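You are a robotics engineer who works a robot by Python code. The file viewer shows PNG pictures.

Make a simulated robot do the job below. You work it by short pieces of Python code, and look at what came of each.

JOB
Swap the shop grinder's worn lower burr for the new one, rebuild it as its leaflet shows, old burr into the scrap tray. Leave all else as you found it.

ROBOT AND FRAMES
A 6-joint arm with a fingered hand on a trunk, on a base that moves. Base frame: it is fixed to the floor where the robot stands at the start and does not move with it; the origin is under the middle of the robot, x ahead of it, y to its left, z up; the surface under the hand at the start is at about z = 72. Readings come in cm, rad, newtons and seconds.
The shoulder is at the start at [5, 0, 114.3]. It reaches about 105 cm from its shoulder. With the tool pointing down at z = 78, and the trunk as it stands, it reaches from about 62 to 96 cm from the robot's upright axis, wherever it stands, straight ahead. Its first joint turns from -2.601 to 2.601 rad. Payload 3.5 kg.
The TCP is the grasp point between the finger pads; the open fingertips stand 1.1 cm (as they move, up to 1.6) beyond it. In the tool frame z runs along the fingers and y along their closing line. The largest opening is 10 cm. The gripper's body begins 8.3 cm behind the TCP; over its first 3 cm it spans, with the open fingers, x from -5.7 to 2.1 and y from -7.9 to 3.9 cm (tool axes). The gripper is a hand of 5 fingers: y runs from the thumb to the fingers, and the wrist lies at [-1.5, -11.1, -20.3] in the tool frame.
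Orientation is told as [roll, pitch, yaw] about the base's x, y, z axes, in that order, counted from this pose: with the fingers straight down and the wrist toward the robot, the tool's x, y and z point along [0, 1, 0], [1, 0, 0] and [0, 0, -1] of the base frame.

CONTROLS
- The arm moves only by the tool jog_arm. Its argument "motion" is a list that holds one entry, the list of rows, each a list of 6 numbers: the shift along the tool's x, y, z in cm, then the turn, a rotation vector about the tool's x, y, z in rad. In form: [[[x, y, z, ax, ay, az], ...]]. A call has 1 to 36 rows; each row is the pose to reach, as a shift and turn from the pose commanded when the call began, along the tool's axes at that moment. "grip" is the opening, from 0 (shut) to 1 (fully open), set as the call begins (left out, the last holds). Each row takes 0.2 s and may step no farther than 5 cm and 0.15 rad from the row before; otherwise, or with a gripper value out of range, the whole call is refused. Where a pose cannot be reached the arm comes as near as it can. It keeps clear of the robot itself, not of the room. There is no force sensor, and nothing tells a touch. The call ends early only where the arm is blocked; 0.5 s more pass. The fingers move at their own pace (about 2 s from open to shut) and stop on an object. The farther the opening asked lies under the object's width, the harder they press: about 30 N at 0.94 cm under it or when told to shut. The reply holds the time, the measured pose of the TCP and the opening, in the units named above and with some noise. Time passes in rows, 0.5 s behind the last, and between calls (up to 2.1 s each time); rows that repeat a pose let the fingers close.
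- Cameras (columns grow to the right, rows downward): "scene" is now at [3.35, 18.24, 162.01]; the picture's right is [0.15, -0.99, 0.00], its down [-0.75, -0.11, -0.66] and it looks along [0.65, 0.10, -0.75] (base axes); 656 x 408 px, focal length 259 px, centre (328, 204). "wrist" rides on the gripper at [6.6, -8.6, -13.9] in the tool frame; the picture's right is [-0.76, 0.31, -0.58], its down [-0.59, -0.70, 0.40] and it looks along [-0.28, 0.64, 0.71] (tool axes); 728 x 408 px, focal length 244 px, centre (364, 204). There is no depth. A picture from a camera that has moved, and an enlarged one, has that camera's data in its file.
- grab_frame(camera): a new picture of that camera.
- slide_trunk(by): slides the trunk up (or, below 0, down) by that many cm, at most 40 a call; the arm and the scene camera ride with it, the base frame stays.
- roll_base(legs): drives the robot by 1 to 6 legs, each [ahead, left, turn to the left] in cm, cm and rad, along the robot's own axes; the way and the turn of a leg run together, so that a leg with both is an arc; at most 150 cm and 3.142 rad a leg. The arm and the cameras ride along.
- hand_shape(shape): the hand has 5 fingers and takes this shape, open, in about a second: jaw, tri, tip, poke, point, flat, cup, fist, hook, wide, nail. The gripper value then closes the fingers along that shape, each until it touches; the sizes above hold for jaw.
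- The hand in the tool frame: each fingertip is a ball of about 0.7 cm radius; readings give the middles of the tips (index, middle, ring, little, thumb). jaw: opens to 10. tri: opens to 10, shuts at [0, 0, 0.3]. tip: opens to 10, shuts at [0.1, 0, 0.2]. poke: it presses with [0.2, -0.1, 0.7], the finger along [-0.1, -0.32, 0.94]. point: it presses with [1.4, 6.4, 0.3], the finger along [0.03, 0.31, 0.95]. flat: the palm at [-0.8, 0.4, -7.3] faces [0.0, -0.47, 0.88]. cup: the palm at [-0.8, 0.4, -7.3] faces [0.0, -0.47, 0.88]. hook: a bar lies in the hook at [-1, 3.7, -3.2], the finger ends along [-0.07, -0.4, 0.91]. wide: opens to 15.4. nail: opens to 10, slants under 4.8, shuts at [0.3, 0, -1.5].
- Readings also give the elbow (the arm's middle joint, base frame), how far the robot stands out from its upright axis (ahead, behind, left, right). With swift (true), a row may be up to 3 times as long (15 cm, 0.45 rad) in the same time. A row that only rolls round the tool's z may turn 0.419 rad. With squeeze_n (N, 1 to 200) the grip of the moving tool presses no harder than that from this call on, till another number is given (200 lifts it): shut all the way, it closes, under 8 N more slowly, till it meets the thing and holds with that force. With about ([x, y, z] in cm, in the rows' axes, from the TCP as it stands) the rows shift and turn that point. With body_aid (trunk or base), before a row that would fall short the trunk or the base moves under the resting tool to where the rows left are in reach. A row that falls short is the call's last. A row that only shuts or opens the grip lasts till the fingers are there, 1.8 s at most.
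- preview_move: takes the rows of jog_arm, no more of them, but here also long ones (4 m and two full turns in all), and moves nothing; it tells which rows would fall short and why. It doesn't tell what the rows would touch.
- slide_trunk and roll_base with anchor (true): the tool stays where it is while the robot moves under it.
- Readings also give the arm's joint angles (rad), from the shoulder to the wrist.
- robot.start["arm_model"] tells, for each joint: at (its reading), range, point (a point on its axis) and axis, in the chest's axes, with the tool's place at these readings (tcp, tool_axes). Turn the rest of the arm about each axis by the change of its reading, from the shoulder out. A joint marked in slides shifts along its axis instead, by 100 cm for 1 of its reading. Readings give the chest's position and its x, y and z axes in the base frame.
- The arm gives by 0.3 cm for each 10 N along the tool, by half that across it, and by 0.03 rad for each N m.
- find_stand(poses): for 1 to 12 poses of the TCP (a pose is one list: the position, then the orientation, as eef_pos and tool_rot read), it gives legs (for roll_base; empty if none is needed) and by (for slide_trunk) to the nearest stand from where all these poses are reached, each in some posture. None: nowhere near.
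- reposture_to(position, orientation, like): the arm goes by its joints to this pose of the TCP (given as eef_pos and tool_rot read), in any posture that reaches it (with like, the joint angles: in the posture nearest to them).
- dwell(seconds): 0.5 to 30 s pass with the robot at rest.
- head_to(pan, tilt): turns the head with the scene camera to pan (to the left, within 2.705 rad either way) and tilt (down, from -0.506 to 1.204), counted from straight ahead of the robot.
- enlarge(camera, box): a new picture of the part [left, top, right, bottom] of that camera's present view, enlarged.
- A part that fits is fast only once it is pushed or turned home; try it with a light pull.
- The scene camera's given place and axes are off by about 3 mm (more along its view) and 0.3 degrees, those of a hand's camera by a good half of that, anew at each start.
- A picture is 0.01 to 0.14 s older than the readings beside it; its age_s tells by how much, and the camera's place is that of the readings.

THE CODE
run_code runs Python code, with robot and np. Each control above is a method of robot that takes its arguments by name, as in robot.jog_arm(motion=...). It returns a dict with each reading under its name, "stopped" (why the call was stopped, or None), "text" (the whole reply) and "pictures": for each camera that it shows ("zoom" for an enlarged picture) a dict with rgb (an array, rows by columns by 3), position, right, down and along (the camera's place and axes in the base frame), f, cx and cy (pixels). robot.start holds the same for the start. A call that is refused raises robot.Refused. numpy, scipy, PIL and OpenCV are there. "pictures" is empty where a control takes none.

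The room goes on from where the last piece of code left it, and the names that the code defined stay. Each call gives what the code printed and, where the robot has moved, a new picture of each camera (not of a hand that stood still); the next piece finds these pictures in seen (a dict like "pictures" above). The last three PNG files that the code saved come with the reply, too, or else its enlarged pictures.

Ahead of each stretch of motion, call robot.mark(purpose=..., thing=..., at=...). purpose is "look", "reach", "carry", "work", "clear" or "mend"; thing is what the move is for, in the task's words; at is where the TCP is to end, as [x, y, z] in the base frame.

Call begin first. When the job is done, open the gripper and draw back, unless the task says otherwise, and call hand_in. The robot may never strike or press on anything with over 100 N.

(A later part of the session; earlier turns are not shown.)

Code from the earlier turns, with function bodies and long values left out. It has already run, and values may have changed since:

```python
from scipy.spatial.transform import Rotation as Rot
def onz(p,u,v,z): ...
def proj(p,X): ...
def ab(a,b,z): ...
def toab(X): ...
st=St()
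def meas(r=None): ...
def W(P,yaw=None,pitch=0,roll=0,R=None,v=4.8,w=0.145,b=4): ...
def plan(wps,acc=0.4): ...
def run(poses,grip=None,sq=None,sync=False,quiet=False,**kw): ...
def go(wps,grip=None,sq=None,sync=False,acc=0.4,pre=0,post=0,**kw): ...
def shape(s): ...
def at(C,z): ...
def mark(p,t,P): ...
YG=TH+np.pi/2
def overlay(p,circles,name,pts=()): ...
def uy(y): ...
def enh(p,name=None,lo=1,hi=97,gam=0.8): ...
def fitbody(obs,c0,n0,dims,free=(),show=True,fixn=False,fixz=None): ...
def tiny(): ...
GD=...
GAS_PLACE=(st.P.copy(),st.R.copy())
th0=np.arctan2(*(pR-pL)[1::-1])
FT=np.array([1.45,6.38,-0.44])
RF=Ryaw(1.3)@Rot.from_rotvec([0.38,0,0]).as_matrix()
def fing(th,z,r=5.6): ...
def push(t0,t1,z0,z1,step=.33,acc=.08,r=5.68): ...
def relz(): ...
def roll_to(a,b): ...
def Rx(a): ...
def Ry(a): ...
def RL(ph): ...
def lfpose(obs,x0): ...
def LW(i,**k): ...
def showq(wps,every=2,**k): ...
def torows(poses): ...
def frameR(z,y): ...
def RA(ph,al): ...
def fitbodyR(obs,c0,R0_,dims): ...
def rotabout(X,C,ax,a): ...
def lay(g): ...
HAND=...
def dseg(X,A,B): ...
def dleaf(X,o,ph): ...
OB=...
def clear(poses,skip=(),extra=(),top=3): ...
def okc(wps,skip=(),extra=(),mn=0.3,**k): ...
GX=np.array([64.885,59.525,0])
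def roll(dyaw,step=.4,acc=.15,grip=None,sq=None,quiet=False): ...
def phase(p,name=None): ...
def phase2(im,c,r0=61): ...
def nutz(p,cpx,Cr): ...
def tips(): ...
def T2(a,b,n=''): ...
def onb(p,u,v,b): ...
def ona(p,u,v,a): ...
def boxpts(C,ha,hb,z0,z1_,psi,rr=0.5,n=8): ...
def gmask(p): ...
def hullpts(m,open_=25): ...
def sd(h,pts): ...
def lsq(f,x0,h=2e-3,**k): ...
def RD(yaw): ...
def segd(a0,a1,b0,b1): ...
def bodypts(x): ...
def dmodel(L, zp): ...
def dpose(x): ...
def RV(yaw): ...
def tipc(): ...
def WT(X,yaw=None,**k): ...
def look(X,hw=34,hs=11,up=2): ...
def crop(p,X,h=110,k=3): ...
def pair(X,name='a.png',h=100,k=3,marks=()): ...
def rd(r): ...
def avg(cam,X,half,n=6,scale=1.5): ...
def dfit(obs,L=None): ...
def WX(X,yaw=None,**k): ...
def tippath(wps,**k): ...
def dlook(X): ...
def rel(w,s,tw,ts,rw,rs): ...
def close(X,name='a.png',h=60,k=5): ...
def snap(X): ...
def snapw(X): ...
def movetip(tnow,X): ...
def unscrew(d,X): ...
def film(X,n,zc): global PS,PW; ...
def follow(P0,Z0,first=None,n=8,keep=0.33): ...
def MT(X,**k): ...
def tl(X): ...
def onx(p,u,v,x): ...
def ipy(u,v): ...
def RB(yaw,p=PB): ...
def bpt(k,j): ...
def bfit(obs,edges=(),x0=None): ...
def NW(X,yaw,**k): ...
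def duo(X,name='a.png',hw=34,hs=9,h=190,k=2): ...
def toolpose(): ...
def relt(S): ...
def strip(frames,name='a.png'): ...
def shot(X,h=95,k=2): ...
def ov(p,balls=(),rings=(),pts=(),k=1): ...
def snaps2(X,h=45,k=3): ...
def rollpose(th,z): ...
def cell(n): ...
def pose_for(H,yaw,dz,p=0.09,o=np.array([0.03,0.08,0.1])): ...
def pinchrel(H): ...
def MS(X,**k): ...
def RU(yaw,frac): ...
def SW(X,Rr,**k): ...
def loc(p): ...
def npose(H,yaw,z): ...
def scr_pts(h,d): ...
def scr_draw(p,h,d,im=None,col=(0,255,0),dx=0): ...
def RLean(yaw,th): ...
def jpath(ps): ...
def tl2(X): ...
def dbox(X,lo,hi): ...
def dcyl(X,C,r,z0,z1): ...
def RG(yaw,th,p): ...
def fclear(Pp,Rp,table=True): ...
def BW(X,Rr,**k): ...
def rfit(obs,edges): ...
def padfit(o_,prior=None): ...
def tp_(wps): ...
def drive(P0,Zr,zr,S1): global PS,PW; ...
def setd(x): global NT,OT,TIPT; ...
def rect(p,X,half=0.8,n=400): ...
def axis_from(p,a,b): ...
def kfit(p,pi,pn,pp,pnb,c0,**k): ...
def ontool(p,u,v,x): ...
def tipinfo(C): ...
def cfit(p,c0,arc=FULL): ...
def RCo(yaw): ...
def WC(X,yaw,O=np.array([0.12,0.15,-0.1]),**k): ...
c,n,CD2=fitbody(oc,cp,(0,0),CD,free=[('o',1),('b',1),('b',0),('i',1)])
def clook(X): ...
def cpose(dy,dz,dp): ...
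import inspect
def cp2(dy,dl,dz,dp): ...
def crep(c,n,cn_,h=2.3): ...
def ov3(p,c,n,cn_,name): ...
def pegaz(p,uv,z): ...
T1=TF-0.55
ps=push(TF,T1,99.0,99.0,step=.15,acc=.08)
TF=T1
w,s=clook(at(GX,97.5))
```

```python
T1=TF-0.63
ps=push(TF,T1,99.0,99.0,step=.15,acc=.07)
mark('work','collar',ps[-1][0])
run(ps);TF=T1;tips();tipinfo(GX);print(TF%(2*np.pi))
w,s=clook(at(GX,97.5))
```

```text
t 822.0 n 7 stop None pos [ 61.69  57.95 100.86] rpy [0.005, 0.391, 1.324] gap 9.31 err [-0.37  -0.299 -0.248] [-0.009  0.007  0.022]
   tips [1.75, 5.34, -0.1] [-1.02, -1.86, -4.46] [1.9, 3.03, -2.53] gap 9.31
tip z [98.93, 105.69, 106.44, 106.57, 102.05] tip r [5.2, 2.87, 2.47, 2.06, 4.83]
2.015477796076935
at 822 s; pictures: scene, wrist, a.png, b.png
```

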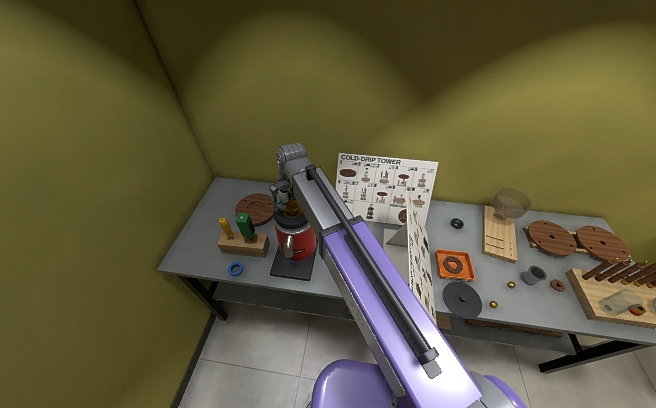

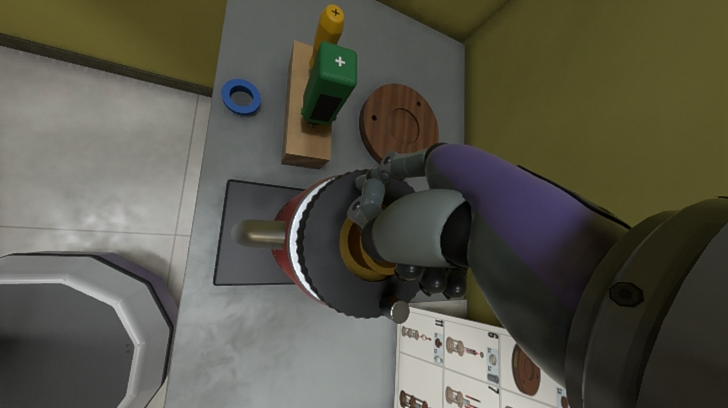

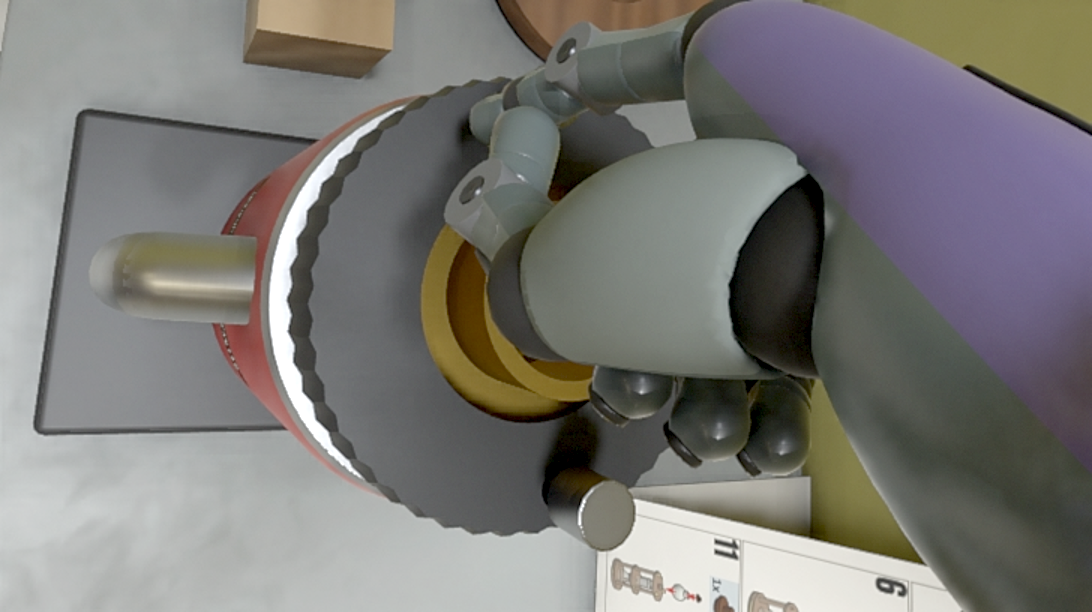

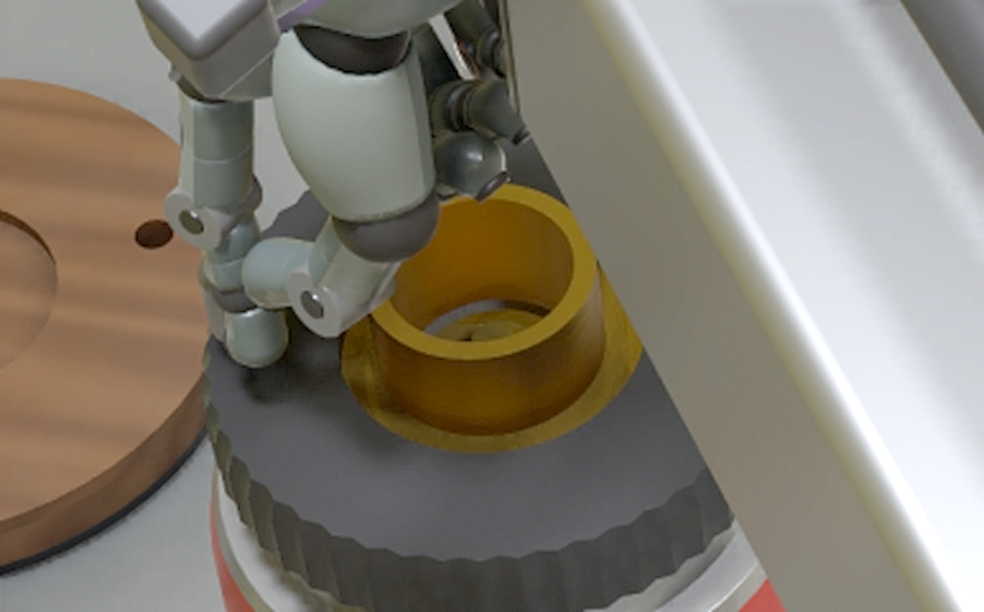

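```python
print('pegB',pegaz(w,(607,515),99.68),'first',th0)
relz.z=96.97
for i in range(2): p=relz()
oc=[(s,'i',[(341,360),(350,390),(385,424),(435,447),(495,452),(555,441),(605,410),(636,368)]),(w,'i',[(421,310),(427,260),(442,226),(430,355),(462,398),(510,420),(560,417),(590,400)])]
c,n,_=fitbody(oc,at(GX,97),(0,0),CD2,fixn=True)
op=[(s,'n',[(380,325),(400,342),(435,355),(480,359),(530,350),(575,321),(596,277),(585,226),(550,197),(510,184)]),(w,'n',[(486,310),(495,350),(520,382),(555,400),(590,399)])]
cn2,_,_=fitbody(op,at(GX,99.15),(0,0),dict(n=(0,2.7)),fixn=True);print(c-cn2)
tiny()
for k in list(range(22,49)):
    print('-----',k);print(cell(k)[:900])
```

```text
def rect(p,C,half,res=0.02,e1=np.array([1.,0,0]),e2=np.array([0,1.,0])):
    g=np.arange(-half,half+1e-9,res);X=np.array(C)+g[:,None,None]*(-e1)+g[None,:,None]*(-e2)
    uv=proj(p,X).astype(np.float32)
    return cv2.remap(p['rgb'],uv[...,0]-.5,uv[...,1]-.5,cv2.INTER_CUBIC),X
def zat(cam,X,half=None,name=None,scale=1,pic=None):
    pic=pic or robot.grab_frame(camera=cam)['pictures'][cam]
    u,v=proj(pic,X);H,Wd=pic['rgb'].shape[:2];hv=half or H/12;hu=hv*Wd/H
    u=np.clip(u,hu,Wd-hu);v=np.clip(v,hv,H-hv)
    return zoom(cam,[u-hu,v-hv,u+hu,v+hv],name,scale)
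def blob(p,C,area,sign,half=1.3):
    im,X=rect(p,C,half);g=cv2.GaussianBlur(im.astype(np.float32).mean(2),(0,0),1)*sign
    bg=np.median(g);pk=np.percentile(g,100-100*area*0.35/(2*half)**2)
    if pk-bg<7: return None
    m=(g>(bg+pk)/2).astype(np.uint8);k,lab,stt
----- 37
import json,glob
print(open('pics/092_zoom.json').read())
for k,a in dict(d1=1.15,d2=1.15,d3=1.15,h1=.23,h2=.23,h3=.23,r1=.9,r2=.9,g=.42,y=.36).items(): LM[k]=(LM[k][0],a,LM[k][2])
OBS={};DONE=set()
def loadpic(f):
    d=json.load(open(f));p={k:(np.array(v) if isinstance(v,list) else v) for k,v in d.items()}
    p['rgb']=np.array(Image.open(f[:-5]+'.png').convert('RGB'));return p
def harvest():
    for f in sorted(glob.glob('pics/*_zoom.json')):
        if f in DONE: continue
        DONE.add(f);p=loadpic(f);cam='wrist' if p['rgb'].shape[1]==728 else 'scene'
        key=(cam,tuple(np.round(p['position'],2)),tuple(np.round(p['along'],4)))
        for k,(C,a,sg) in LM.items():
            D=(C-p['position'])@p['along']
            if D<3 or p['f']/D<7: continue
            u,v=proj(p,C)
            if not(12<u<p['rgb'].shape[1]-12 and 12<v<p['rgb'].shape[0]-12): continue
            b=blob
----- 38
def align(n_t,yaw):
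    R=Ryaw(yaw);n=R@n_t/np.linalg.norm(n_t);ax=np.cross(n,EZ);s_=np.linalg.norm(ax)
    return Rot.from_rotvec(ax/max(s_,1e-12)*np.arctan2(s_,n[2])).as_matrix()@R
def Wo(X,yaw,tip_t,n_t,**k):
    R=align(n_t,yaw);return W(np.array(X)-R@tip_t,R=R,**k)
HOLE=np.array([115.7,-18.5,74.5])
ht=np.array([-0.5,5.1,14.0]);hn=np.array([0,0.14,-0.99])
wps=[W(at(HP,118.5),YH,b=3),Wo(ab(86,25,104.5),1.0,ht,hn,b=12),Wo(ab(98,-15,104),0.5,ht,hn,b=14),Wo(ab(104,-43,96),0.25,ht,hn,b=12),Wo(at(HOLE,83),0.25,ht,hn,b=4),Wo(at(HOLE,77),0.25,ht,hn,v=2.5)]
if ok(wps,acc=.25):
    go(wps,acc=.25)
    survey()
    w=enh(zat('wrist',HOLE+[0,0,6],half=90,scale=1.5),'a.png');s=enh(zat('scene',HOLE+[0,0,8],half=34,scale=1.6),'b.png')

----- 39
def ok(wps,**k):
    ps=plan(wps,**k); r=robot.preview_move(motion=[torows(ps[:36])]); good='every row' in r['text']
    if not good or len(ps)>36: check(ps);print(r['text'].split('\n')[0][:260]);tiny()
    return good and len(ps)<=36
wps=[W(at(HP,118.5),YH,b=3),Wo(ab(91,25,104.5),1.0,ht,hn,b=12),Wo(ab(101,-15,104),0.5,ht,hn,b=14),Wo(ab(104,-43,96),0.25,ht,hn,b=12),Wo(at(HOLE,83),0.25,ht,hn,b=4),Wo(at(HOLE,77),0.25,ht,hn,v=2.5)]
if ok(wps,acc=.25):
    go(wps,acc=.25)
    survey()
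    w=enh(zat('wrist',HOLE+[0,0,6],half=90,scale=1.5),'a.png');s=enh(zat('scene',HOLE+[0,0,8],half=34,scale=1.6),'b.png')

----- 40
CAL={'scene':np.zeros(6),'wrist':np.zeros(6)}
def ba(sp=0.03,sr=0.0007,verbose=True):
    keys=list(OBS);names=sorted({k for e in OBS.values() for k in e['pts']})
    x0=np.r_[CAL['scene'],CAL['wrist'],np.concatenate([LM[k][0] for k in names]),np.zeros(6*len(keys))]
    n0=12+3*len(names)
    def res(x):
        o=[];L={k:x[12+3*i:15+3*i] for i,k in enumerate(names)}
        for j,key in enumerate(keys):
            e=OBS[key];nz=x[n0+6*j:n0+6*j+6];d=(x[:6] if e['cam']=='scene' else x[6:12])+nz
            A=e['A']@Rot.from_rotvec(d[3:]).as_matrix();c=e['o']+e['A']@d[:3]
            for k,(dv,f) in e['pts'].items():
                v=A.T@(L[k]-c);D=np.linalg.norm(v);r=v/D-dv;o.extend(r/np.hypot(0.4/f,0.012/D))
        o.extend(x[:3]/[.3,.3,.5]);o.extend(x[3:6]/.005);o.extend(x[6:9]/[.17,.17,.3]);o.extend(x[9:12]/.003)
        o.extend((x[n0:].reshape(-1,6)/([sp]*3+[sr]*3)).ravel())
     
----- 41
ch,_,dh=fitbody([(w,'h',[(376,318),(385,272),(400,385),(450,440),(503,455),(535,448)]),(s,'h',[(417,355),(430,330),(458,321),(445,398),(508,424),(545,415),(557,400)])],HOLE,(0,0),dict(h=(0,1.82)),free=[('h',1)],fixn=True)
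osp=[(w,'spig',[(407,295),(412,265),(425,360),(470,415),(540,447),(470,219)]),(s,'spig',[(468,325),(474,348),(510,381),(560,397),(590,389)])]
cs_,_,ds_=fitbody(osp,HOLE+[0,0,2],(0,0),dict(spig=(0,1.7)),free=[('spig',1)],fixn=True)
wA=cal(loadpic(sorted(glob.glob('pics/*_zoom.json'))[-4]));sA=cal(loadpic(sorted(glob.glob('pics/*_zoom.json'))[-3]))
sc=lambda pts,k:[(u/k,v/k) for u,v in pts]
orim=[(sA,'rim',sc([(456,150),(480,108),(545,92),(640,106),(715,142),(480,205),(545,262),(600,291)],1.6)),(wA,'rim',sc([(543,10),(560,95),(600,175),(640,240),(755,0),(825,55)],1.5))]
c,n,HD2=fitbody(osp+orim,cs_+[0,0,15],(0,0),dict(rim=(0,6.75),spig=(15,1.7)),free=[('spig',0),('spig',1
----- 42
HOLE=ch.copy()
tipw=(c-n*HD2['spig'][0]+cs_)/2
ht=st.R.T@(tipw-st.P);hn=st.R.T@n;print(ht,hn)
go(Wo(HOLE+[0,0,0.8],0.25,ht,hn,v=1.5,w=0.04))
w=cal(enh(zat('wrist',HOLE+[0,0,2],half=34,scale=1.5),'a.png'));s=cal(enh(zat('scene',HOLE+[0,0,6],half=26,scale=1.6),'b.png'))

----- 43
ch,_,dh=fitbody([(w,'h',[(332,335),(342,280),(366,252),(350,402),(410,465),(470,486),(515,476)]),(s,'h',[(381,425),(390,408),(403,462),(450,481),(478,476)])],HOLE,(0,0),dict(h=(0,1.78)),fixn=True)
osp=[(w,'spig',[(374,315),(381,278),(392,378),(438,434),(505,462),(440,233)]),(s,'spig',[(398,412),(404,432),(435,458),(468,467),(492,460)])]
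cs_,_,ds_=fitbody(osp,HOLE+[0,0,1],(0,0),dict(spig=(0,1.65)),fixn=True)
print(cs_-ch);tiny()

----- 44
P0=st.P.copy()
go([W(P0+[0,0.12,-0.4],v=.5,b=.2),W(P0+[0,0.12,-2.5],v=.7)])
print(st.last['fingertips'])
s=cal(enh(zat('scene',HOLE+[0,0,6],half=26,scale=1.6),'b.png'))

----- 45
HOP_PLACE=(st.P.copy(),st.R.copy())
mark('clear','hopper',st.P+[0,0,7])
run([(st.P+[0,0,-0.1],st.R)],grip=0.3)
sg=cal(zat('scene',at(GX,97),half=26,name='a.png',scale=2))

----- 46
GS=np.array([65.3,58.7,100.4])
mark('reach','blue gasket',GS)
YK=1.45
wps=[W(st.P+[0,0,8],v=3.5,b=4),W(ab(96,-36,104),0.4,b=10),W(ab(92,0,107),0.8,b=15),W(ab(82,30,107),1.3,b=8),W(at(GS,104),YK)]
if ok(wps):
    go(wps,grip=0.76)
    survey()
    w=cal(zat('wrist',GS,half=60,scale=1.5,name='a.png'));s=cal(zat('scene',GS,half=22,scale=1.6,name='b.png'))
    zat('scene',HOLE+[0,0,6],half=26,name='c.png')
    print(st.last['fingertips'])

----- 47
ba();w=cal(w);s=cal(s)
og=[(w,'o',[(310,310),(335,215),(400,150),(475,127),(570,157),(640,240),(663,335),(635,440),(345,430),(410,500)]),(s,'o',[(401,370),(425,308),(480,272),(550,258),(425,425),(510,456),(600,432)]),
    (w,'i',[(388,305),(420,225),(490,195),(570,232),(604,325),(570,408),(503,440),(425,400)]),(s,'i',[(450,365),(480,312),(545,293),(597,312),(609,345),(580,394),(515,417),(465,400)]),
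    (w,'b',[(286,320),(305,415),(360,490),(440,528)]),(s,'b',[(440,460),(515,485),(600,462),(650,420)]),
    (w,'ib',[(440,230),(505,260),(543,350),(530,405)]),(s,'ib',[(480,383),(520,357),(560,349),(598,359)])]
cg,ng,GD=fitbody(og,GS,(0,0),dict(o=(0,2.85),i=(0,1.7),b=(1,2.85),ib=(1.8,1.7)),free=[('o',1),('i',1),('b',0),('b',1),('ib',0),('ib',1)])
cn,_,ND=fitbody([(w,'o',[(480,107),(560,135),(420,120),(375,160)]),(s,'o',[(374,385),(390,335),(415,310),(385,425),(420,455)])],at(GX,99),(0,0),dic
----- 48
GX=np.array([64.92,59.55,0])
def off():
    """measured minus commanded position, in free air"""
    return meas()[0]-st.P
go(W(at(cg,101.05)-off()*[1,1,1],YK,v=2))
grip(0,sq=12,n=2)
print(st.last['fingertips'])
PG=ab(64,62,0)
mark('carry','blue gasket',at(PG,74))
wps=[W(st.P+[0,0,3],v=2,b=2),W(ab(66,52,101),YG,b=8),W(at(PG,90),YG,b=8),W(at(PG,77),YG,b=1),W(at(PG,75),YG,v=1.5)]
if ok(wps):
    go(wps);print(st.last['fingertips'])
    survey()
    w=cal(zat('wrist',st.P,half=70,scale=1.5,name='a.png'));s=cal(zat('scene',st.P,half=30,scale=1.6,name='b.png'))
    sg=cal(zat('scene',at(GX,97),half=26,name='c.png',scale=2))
at 822 s; pictures: t.png
```

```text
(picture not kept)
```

```python
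print('pegB',pegaz(w,(607,515),99.68),'first',th0,'collar',c,'neck',cn2,c-cn2, relz.z)
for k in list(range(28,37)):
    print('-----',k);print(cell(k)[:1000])
```

```text
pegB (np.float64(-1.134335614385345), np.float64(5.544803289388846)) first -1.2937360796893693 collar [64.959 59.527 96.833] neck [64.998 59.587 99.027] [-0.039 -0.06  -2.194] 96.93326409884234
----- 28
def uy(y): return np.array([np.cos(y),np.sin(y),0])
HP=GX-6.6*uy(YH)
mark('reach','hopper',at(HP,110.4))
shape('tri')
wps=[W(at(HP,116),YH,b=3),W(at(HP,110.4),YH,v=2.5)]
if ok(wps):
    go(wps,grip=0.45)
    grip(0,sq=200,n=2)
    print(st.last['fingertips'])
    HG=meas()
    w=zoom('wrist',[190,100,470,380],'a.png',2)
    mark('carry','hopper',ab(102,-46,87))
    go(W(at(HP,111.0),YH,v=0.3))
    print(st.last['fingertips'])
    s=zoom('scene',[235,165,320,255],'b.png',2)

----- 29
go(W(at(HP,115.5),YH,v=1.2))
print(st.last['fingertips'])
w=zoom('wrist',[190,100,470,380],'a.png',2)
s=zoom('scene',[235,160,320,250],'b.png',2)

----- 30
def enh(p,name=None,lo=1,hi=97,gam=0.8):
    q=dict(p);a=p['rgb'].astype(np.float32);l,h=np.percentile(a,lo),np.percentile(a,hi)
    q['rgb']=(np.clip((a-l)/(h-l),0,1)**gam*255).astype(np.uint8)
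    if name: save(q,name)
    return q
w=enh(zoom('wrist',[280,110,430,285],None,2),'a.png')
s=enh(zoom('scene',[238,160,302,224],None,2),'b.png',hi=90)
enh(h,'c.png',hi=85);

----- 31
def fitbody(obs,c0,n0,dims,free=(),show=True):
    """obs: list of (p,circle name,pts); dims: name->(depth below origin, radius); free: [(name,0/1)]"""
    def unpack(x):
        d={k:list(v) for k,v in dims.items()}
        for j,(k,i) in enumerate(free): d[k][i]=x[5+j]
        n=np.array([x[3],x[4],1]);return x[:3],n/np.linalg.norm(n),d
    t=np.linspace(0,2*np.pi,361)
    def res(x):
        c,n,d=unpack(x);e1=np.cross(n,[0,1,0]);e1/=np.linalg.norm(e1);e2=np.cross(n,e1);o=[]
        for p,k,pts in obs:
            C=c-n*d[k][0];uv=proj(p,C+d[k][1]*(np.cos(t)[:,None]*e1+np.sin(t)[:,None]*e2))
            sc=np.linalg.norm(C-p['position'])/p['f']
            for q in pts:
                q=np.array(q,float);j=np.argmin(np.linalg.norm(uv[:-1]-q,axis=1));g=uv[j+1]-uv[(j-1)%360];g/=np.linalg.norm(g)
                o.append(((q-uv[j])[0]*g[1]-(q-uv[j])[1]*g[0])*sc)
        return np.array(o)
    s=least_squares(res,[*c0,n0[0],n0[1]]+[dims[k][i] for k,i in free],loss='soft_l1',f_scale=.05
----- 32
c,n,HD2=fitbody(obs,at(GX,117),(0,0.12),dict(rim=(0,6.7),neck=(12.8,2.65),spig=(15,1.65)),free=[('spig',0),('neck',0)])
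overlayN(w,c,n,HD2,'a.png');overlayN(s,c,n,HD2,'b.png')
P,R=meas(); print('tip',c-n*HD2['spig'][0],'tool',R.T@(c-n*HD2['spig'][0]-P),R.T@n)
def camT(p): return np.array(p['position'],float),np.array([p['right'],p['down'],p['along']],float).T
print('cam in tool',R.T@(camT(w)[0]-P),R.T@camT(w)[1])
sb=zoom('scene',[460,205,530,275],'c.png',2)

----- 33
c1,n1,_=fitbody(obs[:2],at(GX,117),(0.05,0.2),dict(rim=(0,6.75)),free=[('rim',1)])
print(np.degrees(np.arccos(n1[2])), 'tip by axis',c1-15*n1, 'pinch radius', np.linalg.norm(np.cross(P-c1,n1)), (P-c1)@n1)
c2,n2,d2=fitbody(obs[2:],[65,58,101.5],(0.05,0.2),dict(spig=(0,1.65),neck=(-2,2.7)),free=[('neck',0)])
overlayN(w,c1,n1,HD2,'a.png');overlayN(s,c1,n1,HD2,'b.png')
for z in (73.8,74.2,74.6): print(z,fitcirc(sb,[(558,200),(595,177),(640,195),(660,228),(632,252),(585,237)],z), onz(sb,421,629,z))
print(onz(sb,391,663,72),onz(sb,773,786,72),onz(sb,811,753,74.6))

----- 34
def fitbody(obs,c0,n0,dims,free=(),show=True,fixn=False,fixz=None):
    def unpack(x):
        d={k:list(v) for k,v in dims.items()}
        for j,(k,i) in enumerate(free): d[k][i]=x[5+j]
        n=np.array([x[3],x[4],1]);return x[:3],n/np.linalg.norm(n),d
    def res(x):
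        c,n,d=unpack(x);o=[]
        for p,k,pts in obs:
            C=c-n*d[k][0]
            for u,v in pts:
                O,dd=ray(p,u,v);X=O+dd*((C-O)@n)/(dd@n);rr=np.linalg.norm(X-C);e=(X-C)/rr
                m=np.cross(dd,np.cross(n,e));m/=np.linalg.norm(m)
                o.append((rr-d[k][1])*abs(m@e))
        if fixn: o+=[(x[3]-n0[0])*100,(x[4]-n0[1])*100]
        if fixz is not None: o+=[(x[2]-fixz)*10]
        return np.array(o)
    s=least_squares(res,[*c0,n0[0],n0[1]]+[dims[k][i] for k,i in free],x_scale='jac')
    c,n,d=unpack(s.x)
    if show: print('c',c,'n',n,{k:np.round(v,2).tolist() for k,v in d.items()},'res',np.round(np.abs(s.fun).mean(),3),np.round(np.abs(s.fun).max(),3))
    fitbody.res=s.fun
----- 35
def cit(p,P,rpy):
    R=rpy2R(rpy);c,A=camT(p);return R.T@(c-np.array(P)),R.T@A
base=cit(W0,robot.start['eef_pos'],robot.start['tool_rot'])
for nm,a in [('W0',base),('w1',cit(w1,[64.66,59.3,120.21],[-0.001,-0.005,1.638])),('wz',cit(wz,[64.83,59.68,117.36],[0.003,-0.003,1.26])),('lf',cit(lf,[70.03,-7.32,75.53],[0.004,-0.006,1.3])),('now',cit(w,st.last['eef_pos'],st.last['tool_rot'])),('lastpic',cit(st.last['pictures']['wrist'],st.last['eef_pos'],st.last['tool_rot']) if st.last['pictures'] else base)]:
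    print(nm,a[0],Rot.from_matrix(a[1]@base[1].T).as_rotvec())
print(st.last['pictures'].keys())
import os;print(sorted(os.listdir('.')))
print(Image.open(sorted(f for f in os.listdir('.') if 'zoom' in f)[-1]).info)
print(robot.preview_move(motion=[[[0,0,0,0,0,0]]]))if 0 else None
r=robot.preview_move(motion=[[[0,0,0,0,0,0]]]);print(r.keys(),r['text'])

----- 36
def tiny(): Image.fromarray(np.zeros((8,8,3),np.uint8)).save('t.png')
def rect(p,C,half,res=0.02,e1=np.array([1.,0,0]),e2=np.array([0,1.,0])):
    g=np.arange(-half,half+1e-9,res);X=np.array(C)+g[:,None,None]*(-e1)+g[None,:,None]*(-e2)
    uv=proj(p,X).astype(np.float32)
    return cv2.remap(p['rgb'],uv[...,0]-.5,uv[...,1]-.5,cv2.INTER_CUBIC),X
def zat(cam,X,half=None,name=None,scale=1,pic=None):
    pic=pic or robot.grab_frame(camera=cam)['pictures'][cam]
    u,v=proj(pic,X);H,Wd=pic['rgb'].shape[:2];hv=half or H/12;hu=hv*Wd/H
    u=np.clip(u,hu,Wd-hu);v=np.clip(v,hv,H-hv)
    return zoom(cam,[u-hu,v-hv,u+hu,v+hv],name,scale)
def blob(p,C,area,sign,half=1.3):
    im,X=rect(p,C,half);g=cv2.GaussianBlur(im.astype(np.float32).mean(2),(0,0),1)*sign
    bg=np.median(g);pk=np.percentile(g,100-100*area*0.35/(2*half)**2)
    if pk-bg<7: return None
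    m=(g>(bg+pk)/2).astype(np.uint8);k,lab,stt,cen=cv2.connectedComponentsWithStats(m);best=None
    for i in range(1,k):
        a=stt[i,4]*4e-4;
at 822 s; pictures: none, as the robot has not moved
```

```python
ps=[fing(TF-0.04,99.0,5.8),fing(TF-0.09,99.0,5.9)]
mark('work','collar',ps[-1][0])
run(ps);TF-=0.09;tips();tipinfo(GX)
w=avg('wrist',at(GX,97.5),100,n=2,scale=1.5);enh(w,'a.png',hi=99.5,gam=.6)
print(proj(w,at(np.array([64.92,59.575,0])+5.545*uy(-1.134),99.68)),proj(w,at(np.array([64.92,59.575,0])+5.545*uy(-1.2),99.68)))
```

```text
t 823.0 n 2 stop None pos [ 61.73  58.16 100.99] rpy [0.01, 0.396, 1.338] gap 9.31 err [-0.725 -0.494 -0.118] [-0.013  0.013  0.034]
   tips [1.52, 5.45, -0.14] [-1.02, -1.86, -4.46] [1.9, 3.03, -2.53] gap 9.31
tip z [99.03, 105.81, 106.56, 106.69, 102.17] tip r [5.24, 2.66, 2.21, 1.8, 4.94]
[604.662 517.049] [592.478 519.819]
at 823 s; pictures: scene, wrist, a.png
```

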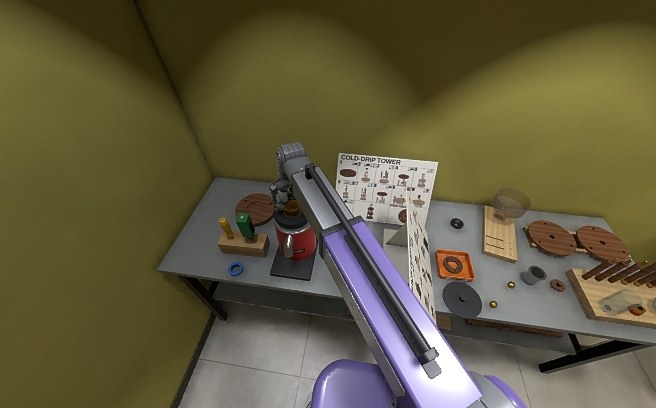

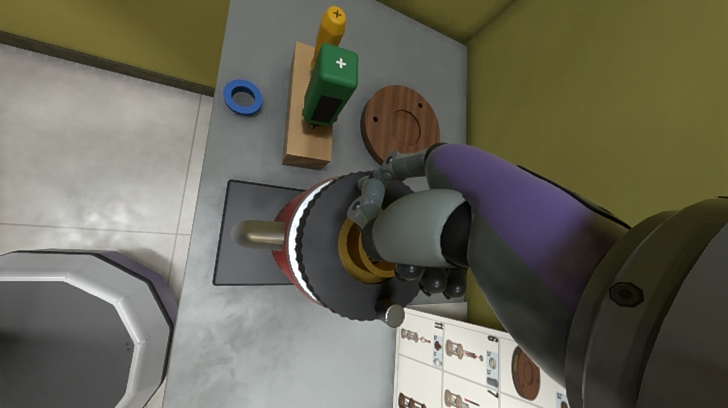

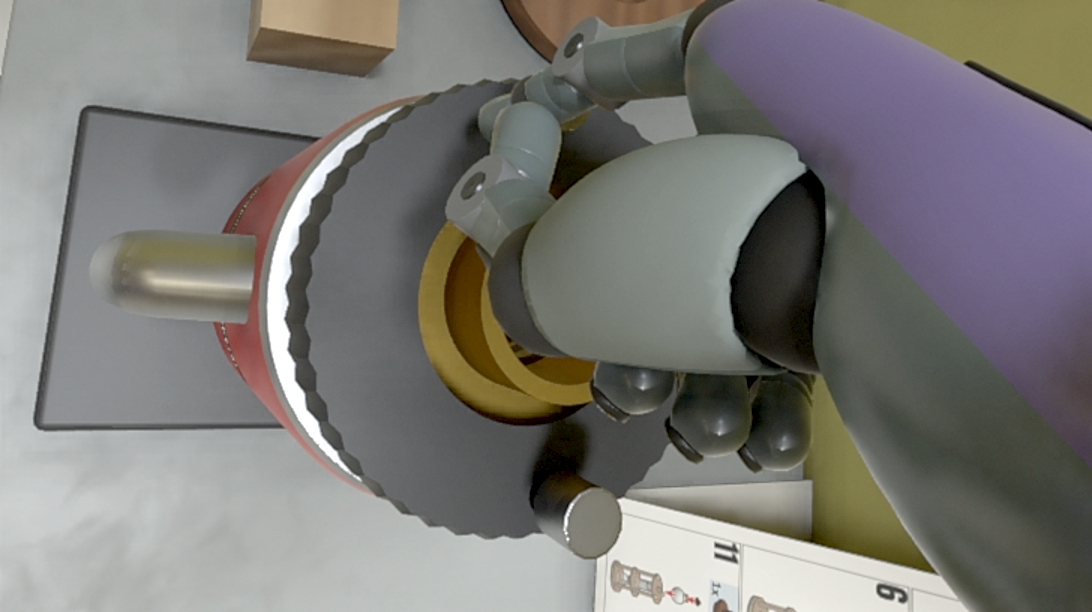

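```python
PG=ab(64,62,0);print(GAS_PLACE[0],PG,YG)
YG=1.84
ps=[fing(TF+0.12,99.0,5.65),fing(TF+0.35,99.3,5.55),fing(TF+0.42,101.0,5.6)]
P3,R3=ps[-1]
sv=(st.P,st.R);st.P,st.R=P3,R3
wps=[W(P3+[-1,0.5,2.5],R=RF@Rot.from_rotvec([-0.1,0,0]).as_matrix(),b=2),W(ab(63,55,101),YG,b=8),W(at(PG,90),YG)]
p2=plan(wps);st.P,st.R=sv
ps+=p2;print(len(ps),robot.preview_move(motion=[torows(ps)])['text'][:80])
```

```text
[45.129 76.834 74.1  ] [45.129 76.834  0.   ] 1.84099399334883
13 every row is in reach
fingertips at the last pose, as now bent (base frame): [[4
at 823 s; pictures: scene, wrist
```

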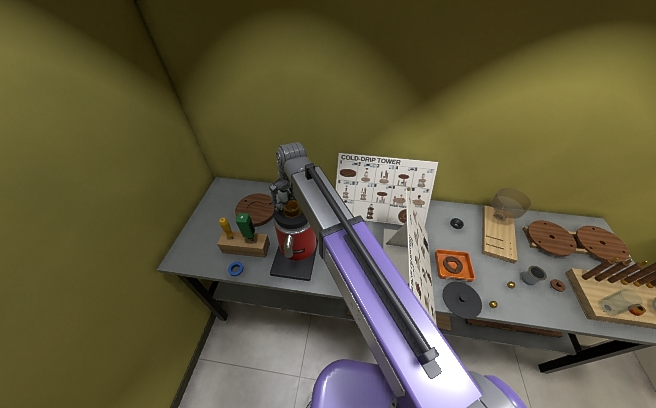

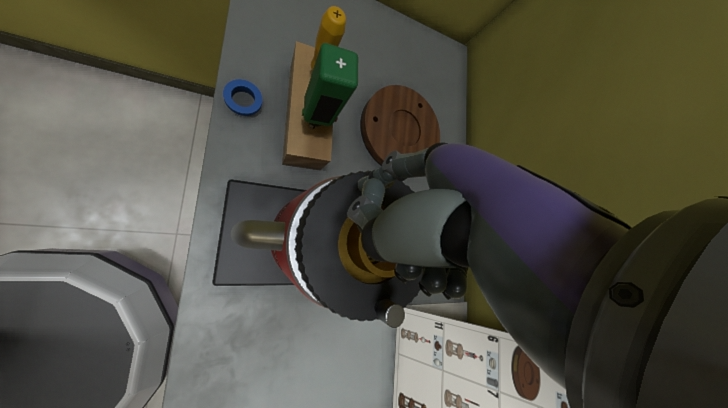

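```python
print(list(OB.keys()),[h[0] for h in HAND])
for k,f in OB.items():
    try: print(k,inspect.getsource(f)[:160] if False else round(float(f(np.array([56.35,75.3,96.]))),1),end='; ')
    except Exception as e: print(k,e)
print()
clear(ps[4:],extra=[('idx',(1.45,6.4,-0.4),0.8)],top=5)
print(toab(np.array([56.35,75.3,94.7])),toab(GX))
for P,R in ps: print(np.round(toab(P),1),np.round(toab(P+R@FT),1))
```

```text
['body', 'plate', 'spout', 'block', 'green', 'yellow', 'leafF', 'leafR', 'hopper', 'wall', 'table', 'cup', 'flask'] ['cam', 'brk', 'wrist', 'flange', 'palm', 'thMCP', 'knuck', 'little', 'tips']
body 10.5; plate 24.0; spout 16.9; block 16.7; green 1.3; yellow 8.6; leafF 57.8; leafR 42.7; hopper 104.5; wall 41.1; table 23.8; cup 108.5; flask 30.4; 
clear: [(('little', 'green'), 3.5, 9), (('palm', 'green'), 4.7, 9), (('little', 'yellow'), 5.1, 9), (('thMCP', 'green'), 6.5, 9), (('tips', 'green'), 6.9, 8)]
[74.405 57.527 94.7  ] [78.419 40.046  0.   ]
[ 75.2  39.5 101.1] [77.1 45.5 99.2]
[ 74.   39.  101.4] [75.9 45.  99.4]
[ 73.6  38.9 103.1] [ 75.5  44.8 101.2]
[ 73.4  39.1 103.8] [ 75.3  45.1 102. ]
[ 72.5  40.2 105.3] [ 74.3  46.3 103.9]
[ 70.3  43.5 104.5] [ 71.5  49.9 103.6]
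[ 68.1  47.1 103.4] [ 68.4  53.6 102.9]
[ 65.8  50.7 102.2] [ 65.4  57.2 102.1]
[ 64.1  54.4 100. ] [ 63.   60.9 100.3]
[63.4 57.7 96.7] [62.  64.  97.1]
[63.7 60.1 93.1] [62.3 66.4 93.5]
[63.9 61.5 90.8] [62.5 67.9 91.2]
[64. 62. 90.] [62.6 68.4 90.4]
at 823 s; pictures: none, as the robot has not moved
```

```python
mark('clear','collar',ps[3][0])
ps=[fing(TF+0.12,99.0,5.65),fing(TF+0.35,99.3,5.55),fing(TF+0.42,101.0,5.6)]
P3,R3=ps[-1]
sv=(st.P,st.R);st.P,st.R=P3,R3
wps=[W(P3+[-1,0.5,2.5],R=RF@Rot.from_rotvec([-0.1,0,0]).as_matrix(),b=2),W(ab(63,55,101),YG,b=8),W(at(PG,90),YG,b=4),W(at(PG,81),YG)]
p2=plan(wps);st.P,st.R=sv
ps+=p2;clear(ps[4:],extra=[('idx',(1.45,6.4,-0.4),0.8)])
mark('reach','blue gasket',at(PG,74.1))
run(ps);shape('tri')
w=avg('wrist',at(PG,73.5),60,n=2,scale=1.5);enh(w,'a.png',hi=99.5,gam=.8)
s=avg('scene',at(GX,97),20,n=4,scale=1.5);enh(s,'b.png',hi=99,gam=.6)
print(GD)
```

```text
clear: [(('flange', 'green'), 3.2, 11), (('little', 'green'), 3.2, 8), (('palm', 'green'), 3.2, 9)]
t 826.4 n 15 stop None pos [45.34 76.77 80.61] rpy [0.002, 0.004, 1.833] gap 0.0 err [ 0.211 -0.064 -0.39 ] [-0.004  0.001 -0.007]
t 827.3 tri 9.76 [[0.89, 5.58, -0.03], [-0.93, 4.97, 0.37], [-2.31, -1.98, -4.38], [-3.4, -1.84, -5.08], [0.06, -5.38, 0.34]] [45.34, 76.75, 80.63]
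{'o': [0, np.float64(2.9023222128818458)], 'i': [0, np.float64(1.8001333381334008)], 'b': [np.float64(1.0302954577074046), np.float64(2.9027376071234126)], 'ib': [np.float64(2.121055498516321), np.float64(1.864576337811072)]}
at 827 s; pictures: scene, wrist, a.png, b.png
```

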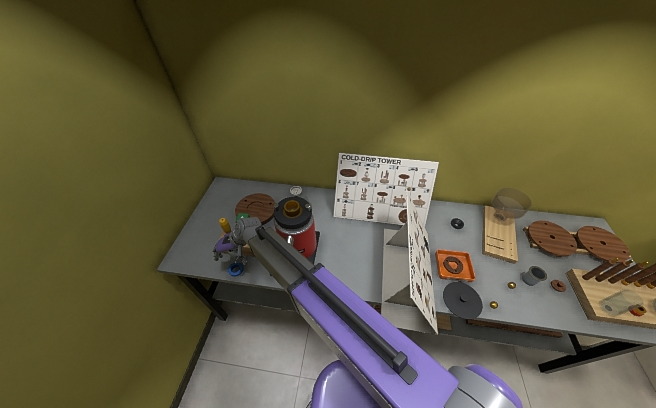

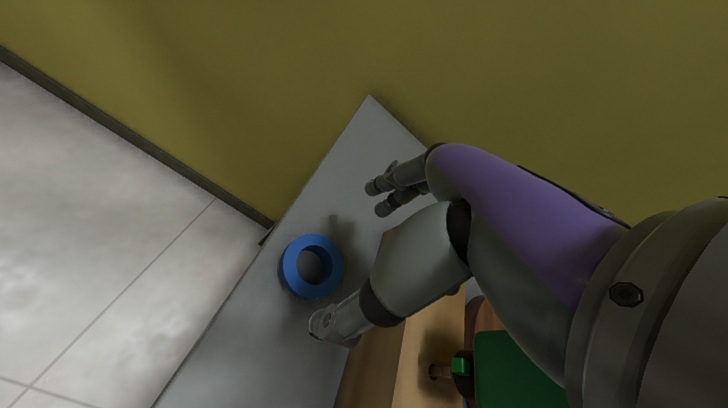

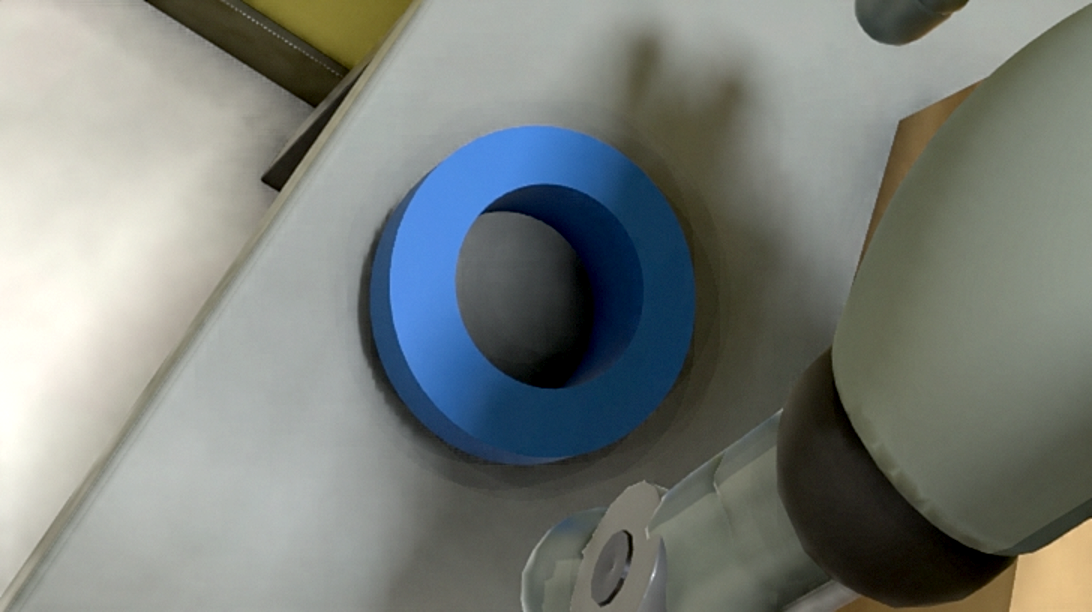

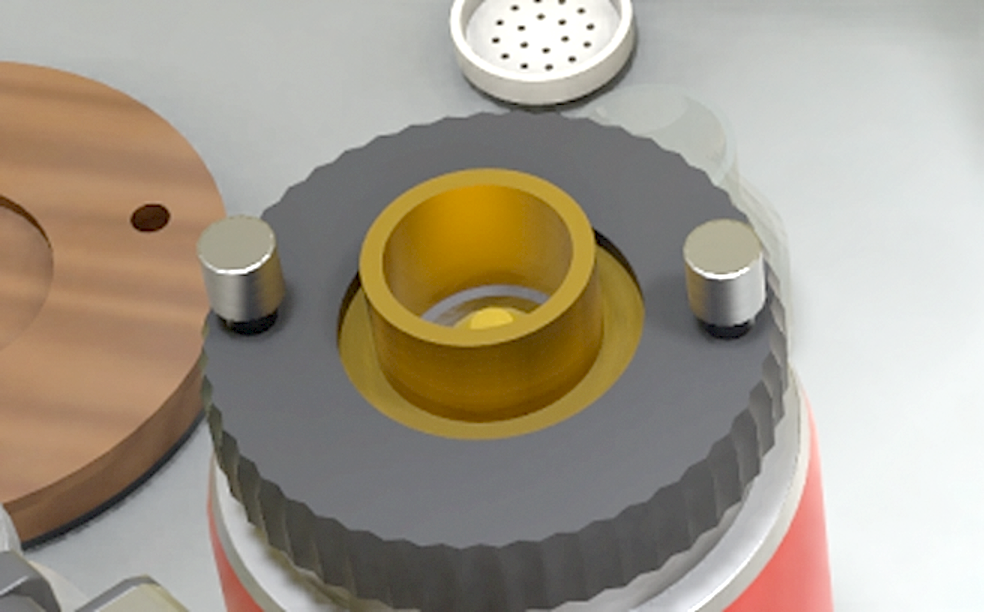

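```python
print(pegaz(s,(237,243),99.68),pegaz(s,(723,248),99.68));relz.z=96.97;relz()
og=[(w,'o',[(390,280),(410,200),(465,145),(540,125),(620,152),(678,220),(695,300),(670,385),(610,442),(540,458),(460,425),(408,355)]),(w,'i',[(456,275),(480,212),(540,183),(605,205),(642,275),(620,355),(560,388),(490,360)]),(w,'ib',[(490,212),(540,220),(580,265),(592,320),(575,375)]),(w,'b',[(371,300),(385,370),(430,432),(490,462)])]
cg,ng,_=fitbody(og,at(PG,74.3),(0,0),GD,fixn=True,fixz=74.27)
cg1,ng1,d1=fitbody(og,at(PG,74.3),(0,0),GD,fixz=74.27,free=[('o',1),('i',1),('b',0),('ib',0)])
print(meas()[0],st.P)
s2=avg('scene',at(PG,74),16,n=4,scale=1.5);enh(s2,'b.png',hi=99,gam=.8)
overlay(s2,[(cg,2.9),(cg,1.8)],'b.png')
```

```text
(np.float64(2.0073369495834346), np.float64(5.459671091692755)) (np.float64(-1.187853708360485), np.float64(5.697603307497843))
neck [64.918 59.576 99.15 ] collar z 96.930 80 0.027
c [44.966 76.743 74.269] n [0. 0. 1.] {'o': [0.0, 2.9], 'i': [0.0, 1.8], 'b': [1.03, 2.9], 'ib': [2.12, 1.86]} res 0.032 0.078
c [44.963 76.744 74.27 ] n [-0.002  0.01   1.   ] {'o': [0.0, 2.87], 'i': [0.0, 1.78], 'b': [0.94, 2.9], 'ib': [2.19, 1.86]} res 0.014 0.032
[45.34 76.75 80.63] [45.129 76.834 81.   ]
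at 827 s; pictures: b.png
```

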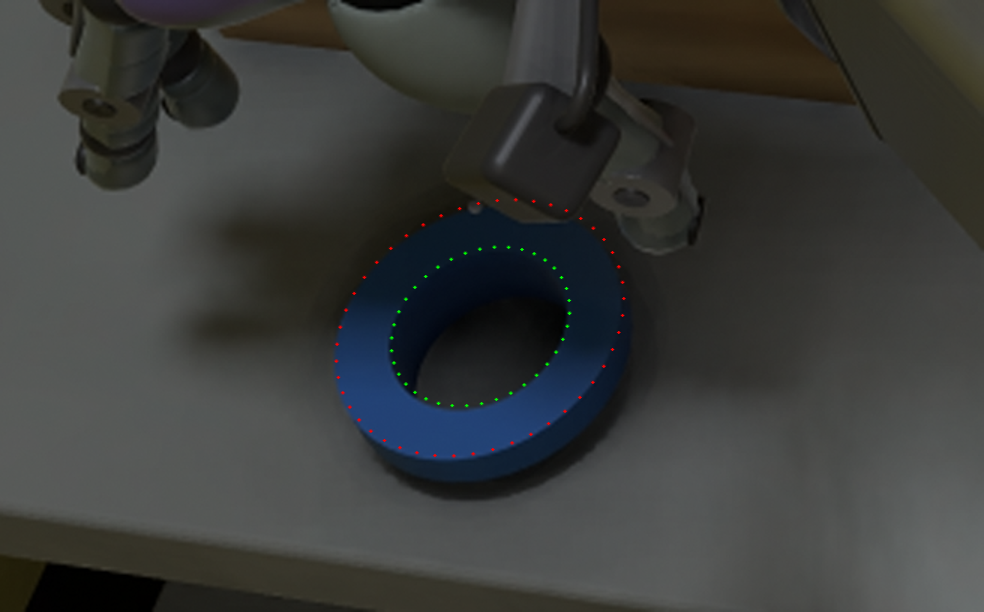

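```python
T=np.array([44.96,76.74,74.1])-np.array([0.19,-0.05,-0.33])
mark('reach','blue gasket',T)
go([W(T,YG,v=2.5)],grip=0.7);tips()
e=meas()[0]-np.array([44.96,76.74,74.1]);print(e)
T=T-np.where(np.abs(e)>0.08,0.8*e,0)
run([(T,st.R)],grip=0,sq=16);tips();tipinfo(cg)
w=avg('wrist',at(PG,73.5),60,n=2,scale=1.5);enh(w,'a.png',hi=99.5,gam=.8)
```

```text
t 828.7 n 4 stop None pos [44.8  76.73 74.15] rpy [0.002, 0.004, 1.833] gap 6.76 err [ 0.03 -0.06 -0.28] [-0.004  0.001 -0.007]
   tips [0.84, 3.91, 0.35] [-0.93, 3.93, 0.34] [0.04, -3.94, 0.27] gap 6.76
[-0.16 -0.01  0.05]
t 829.4 n 1 stop None pos [45.   76.82 74.08] rpy [0.002, 0.004, 1.833] gap 5.77 err [ 0.102  0.03  -0.35 ] [-0.004  0.001 -0.007]
   tips [0.95, 3.5, 0.35] [-0.84, 3.32, 0.46] [0.05, -3.73, 0.35] gap 5.77
tip z [73.72, 73.61, 78.08, 78.92, 73.75] tip r [3.68, 3.5, 2.88, 3.66, 3.67]
at 829 s; pictures: scene, wrist, a.png
```

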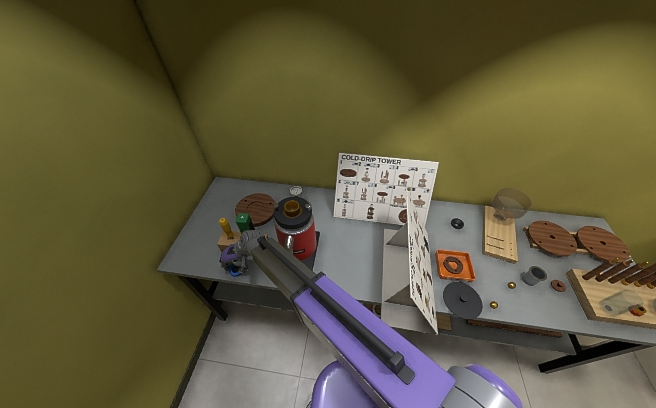

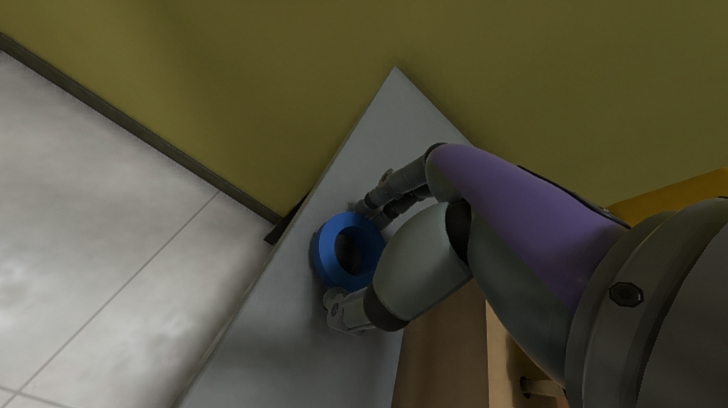

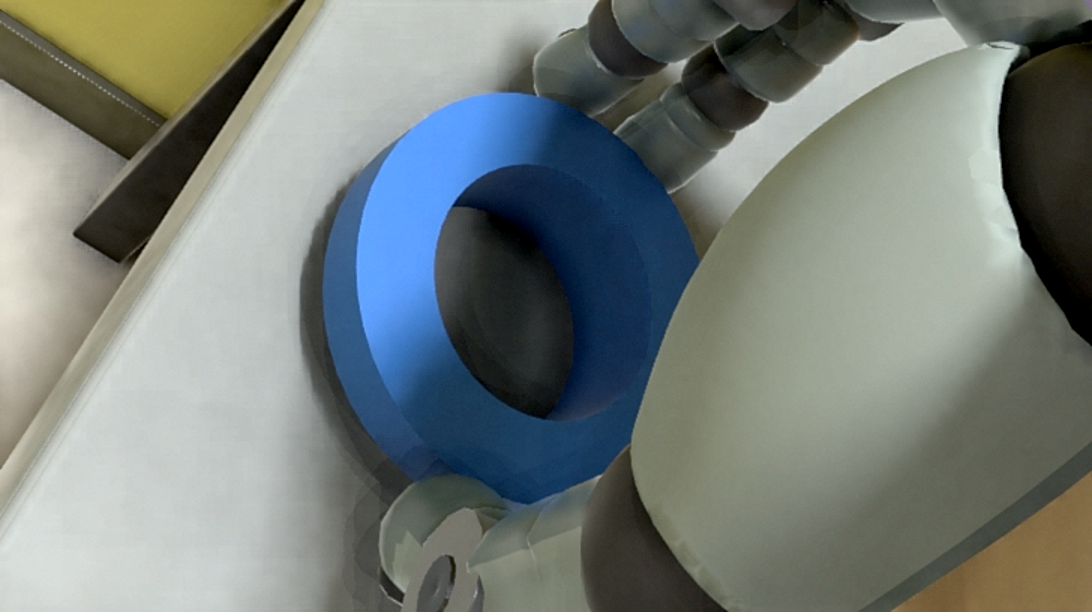

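```python
YK=1.25;GN=np.array([64.9,59.55,0])
OG=np.array([0.12,0.12,-0.2])
wps=[W(st.P+[0,0,4],v=2.5,b=2),W(at(PG,90),YG,b=8),W(ab(65,54,104),1.65,b=8),W(at(GN,104.5)-OG,YK,b=2),W(at(GN,101.7)-OG,YK,v=1.5)]
assert okc(wps,skip=[('tips','table'),('tips','body'),('tips','block')],extra=[('gask',(0,0,0.8),3.0)],mn=-3)
mark('carry','blue gasket',wps[-1]['P'])
go(wps);tips()
w=avg('wrist',at(GN,100.5),60,n=2,scale=1.5);enh(w,'a.png',hi=99.5,gam=.7)
s=avg('scene',at(GN,100),14,n=4,scale=1.5);enh(s,'b.png',hi=99,gam=.7)
```

```text
clear: [(('gask', 'table'), -0.7, 1), (('little', 'block'), 1.4, 1), (('little', 'green'), 2.9, 5)]
t 833.0 n 15 stop None pos [ 65.04  59.61 101.75] rpy [-0.003, 0.004, 1.251] gap 4.82 err [ 0.26  0.18 -0.15] [-0.005 -0.002  0.001]
   tips [0.92, 3.06, 0.35] [-0.94, 2.98, 0.39] [0.02, -3.46, 0.29] gap 4.82
at 833 s; pictures: scene, wrist, a.png, b.png
```

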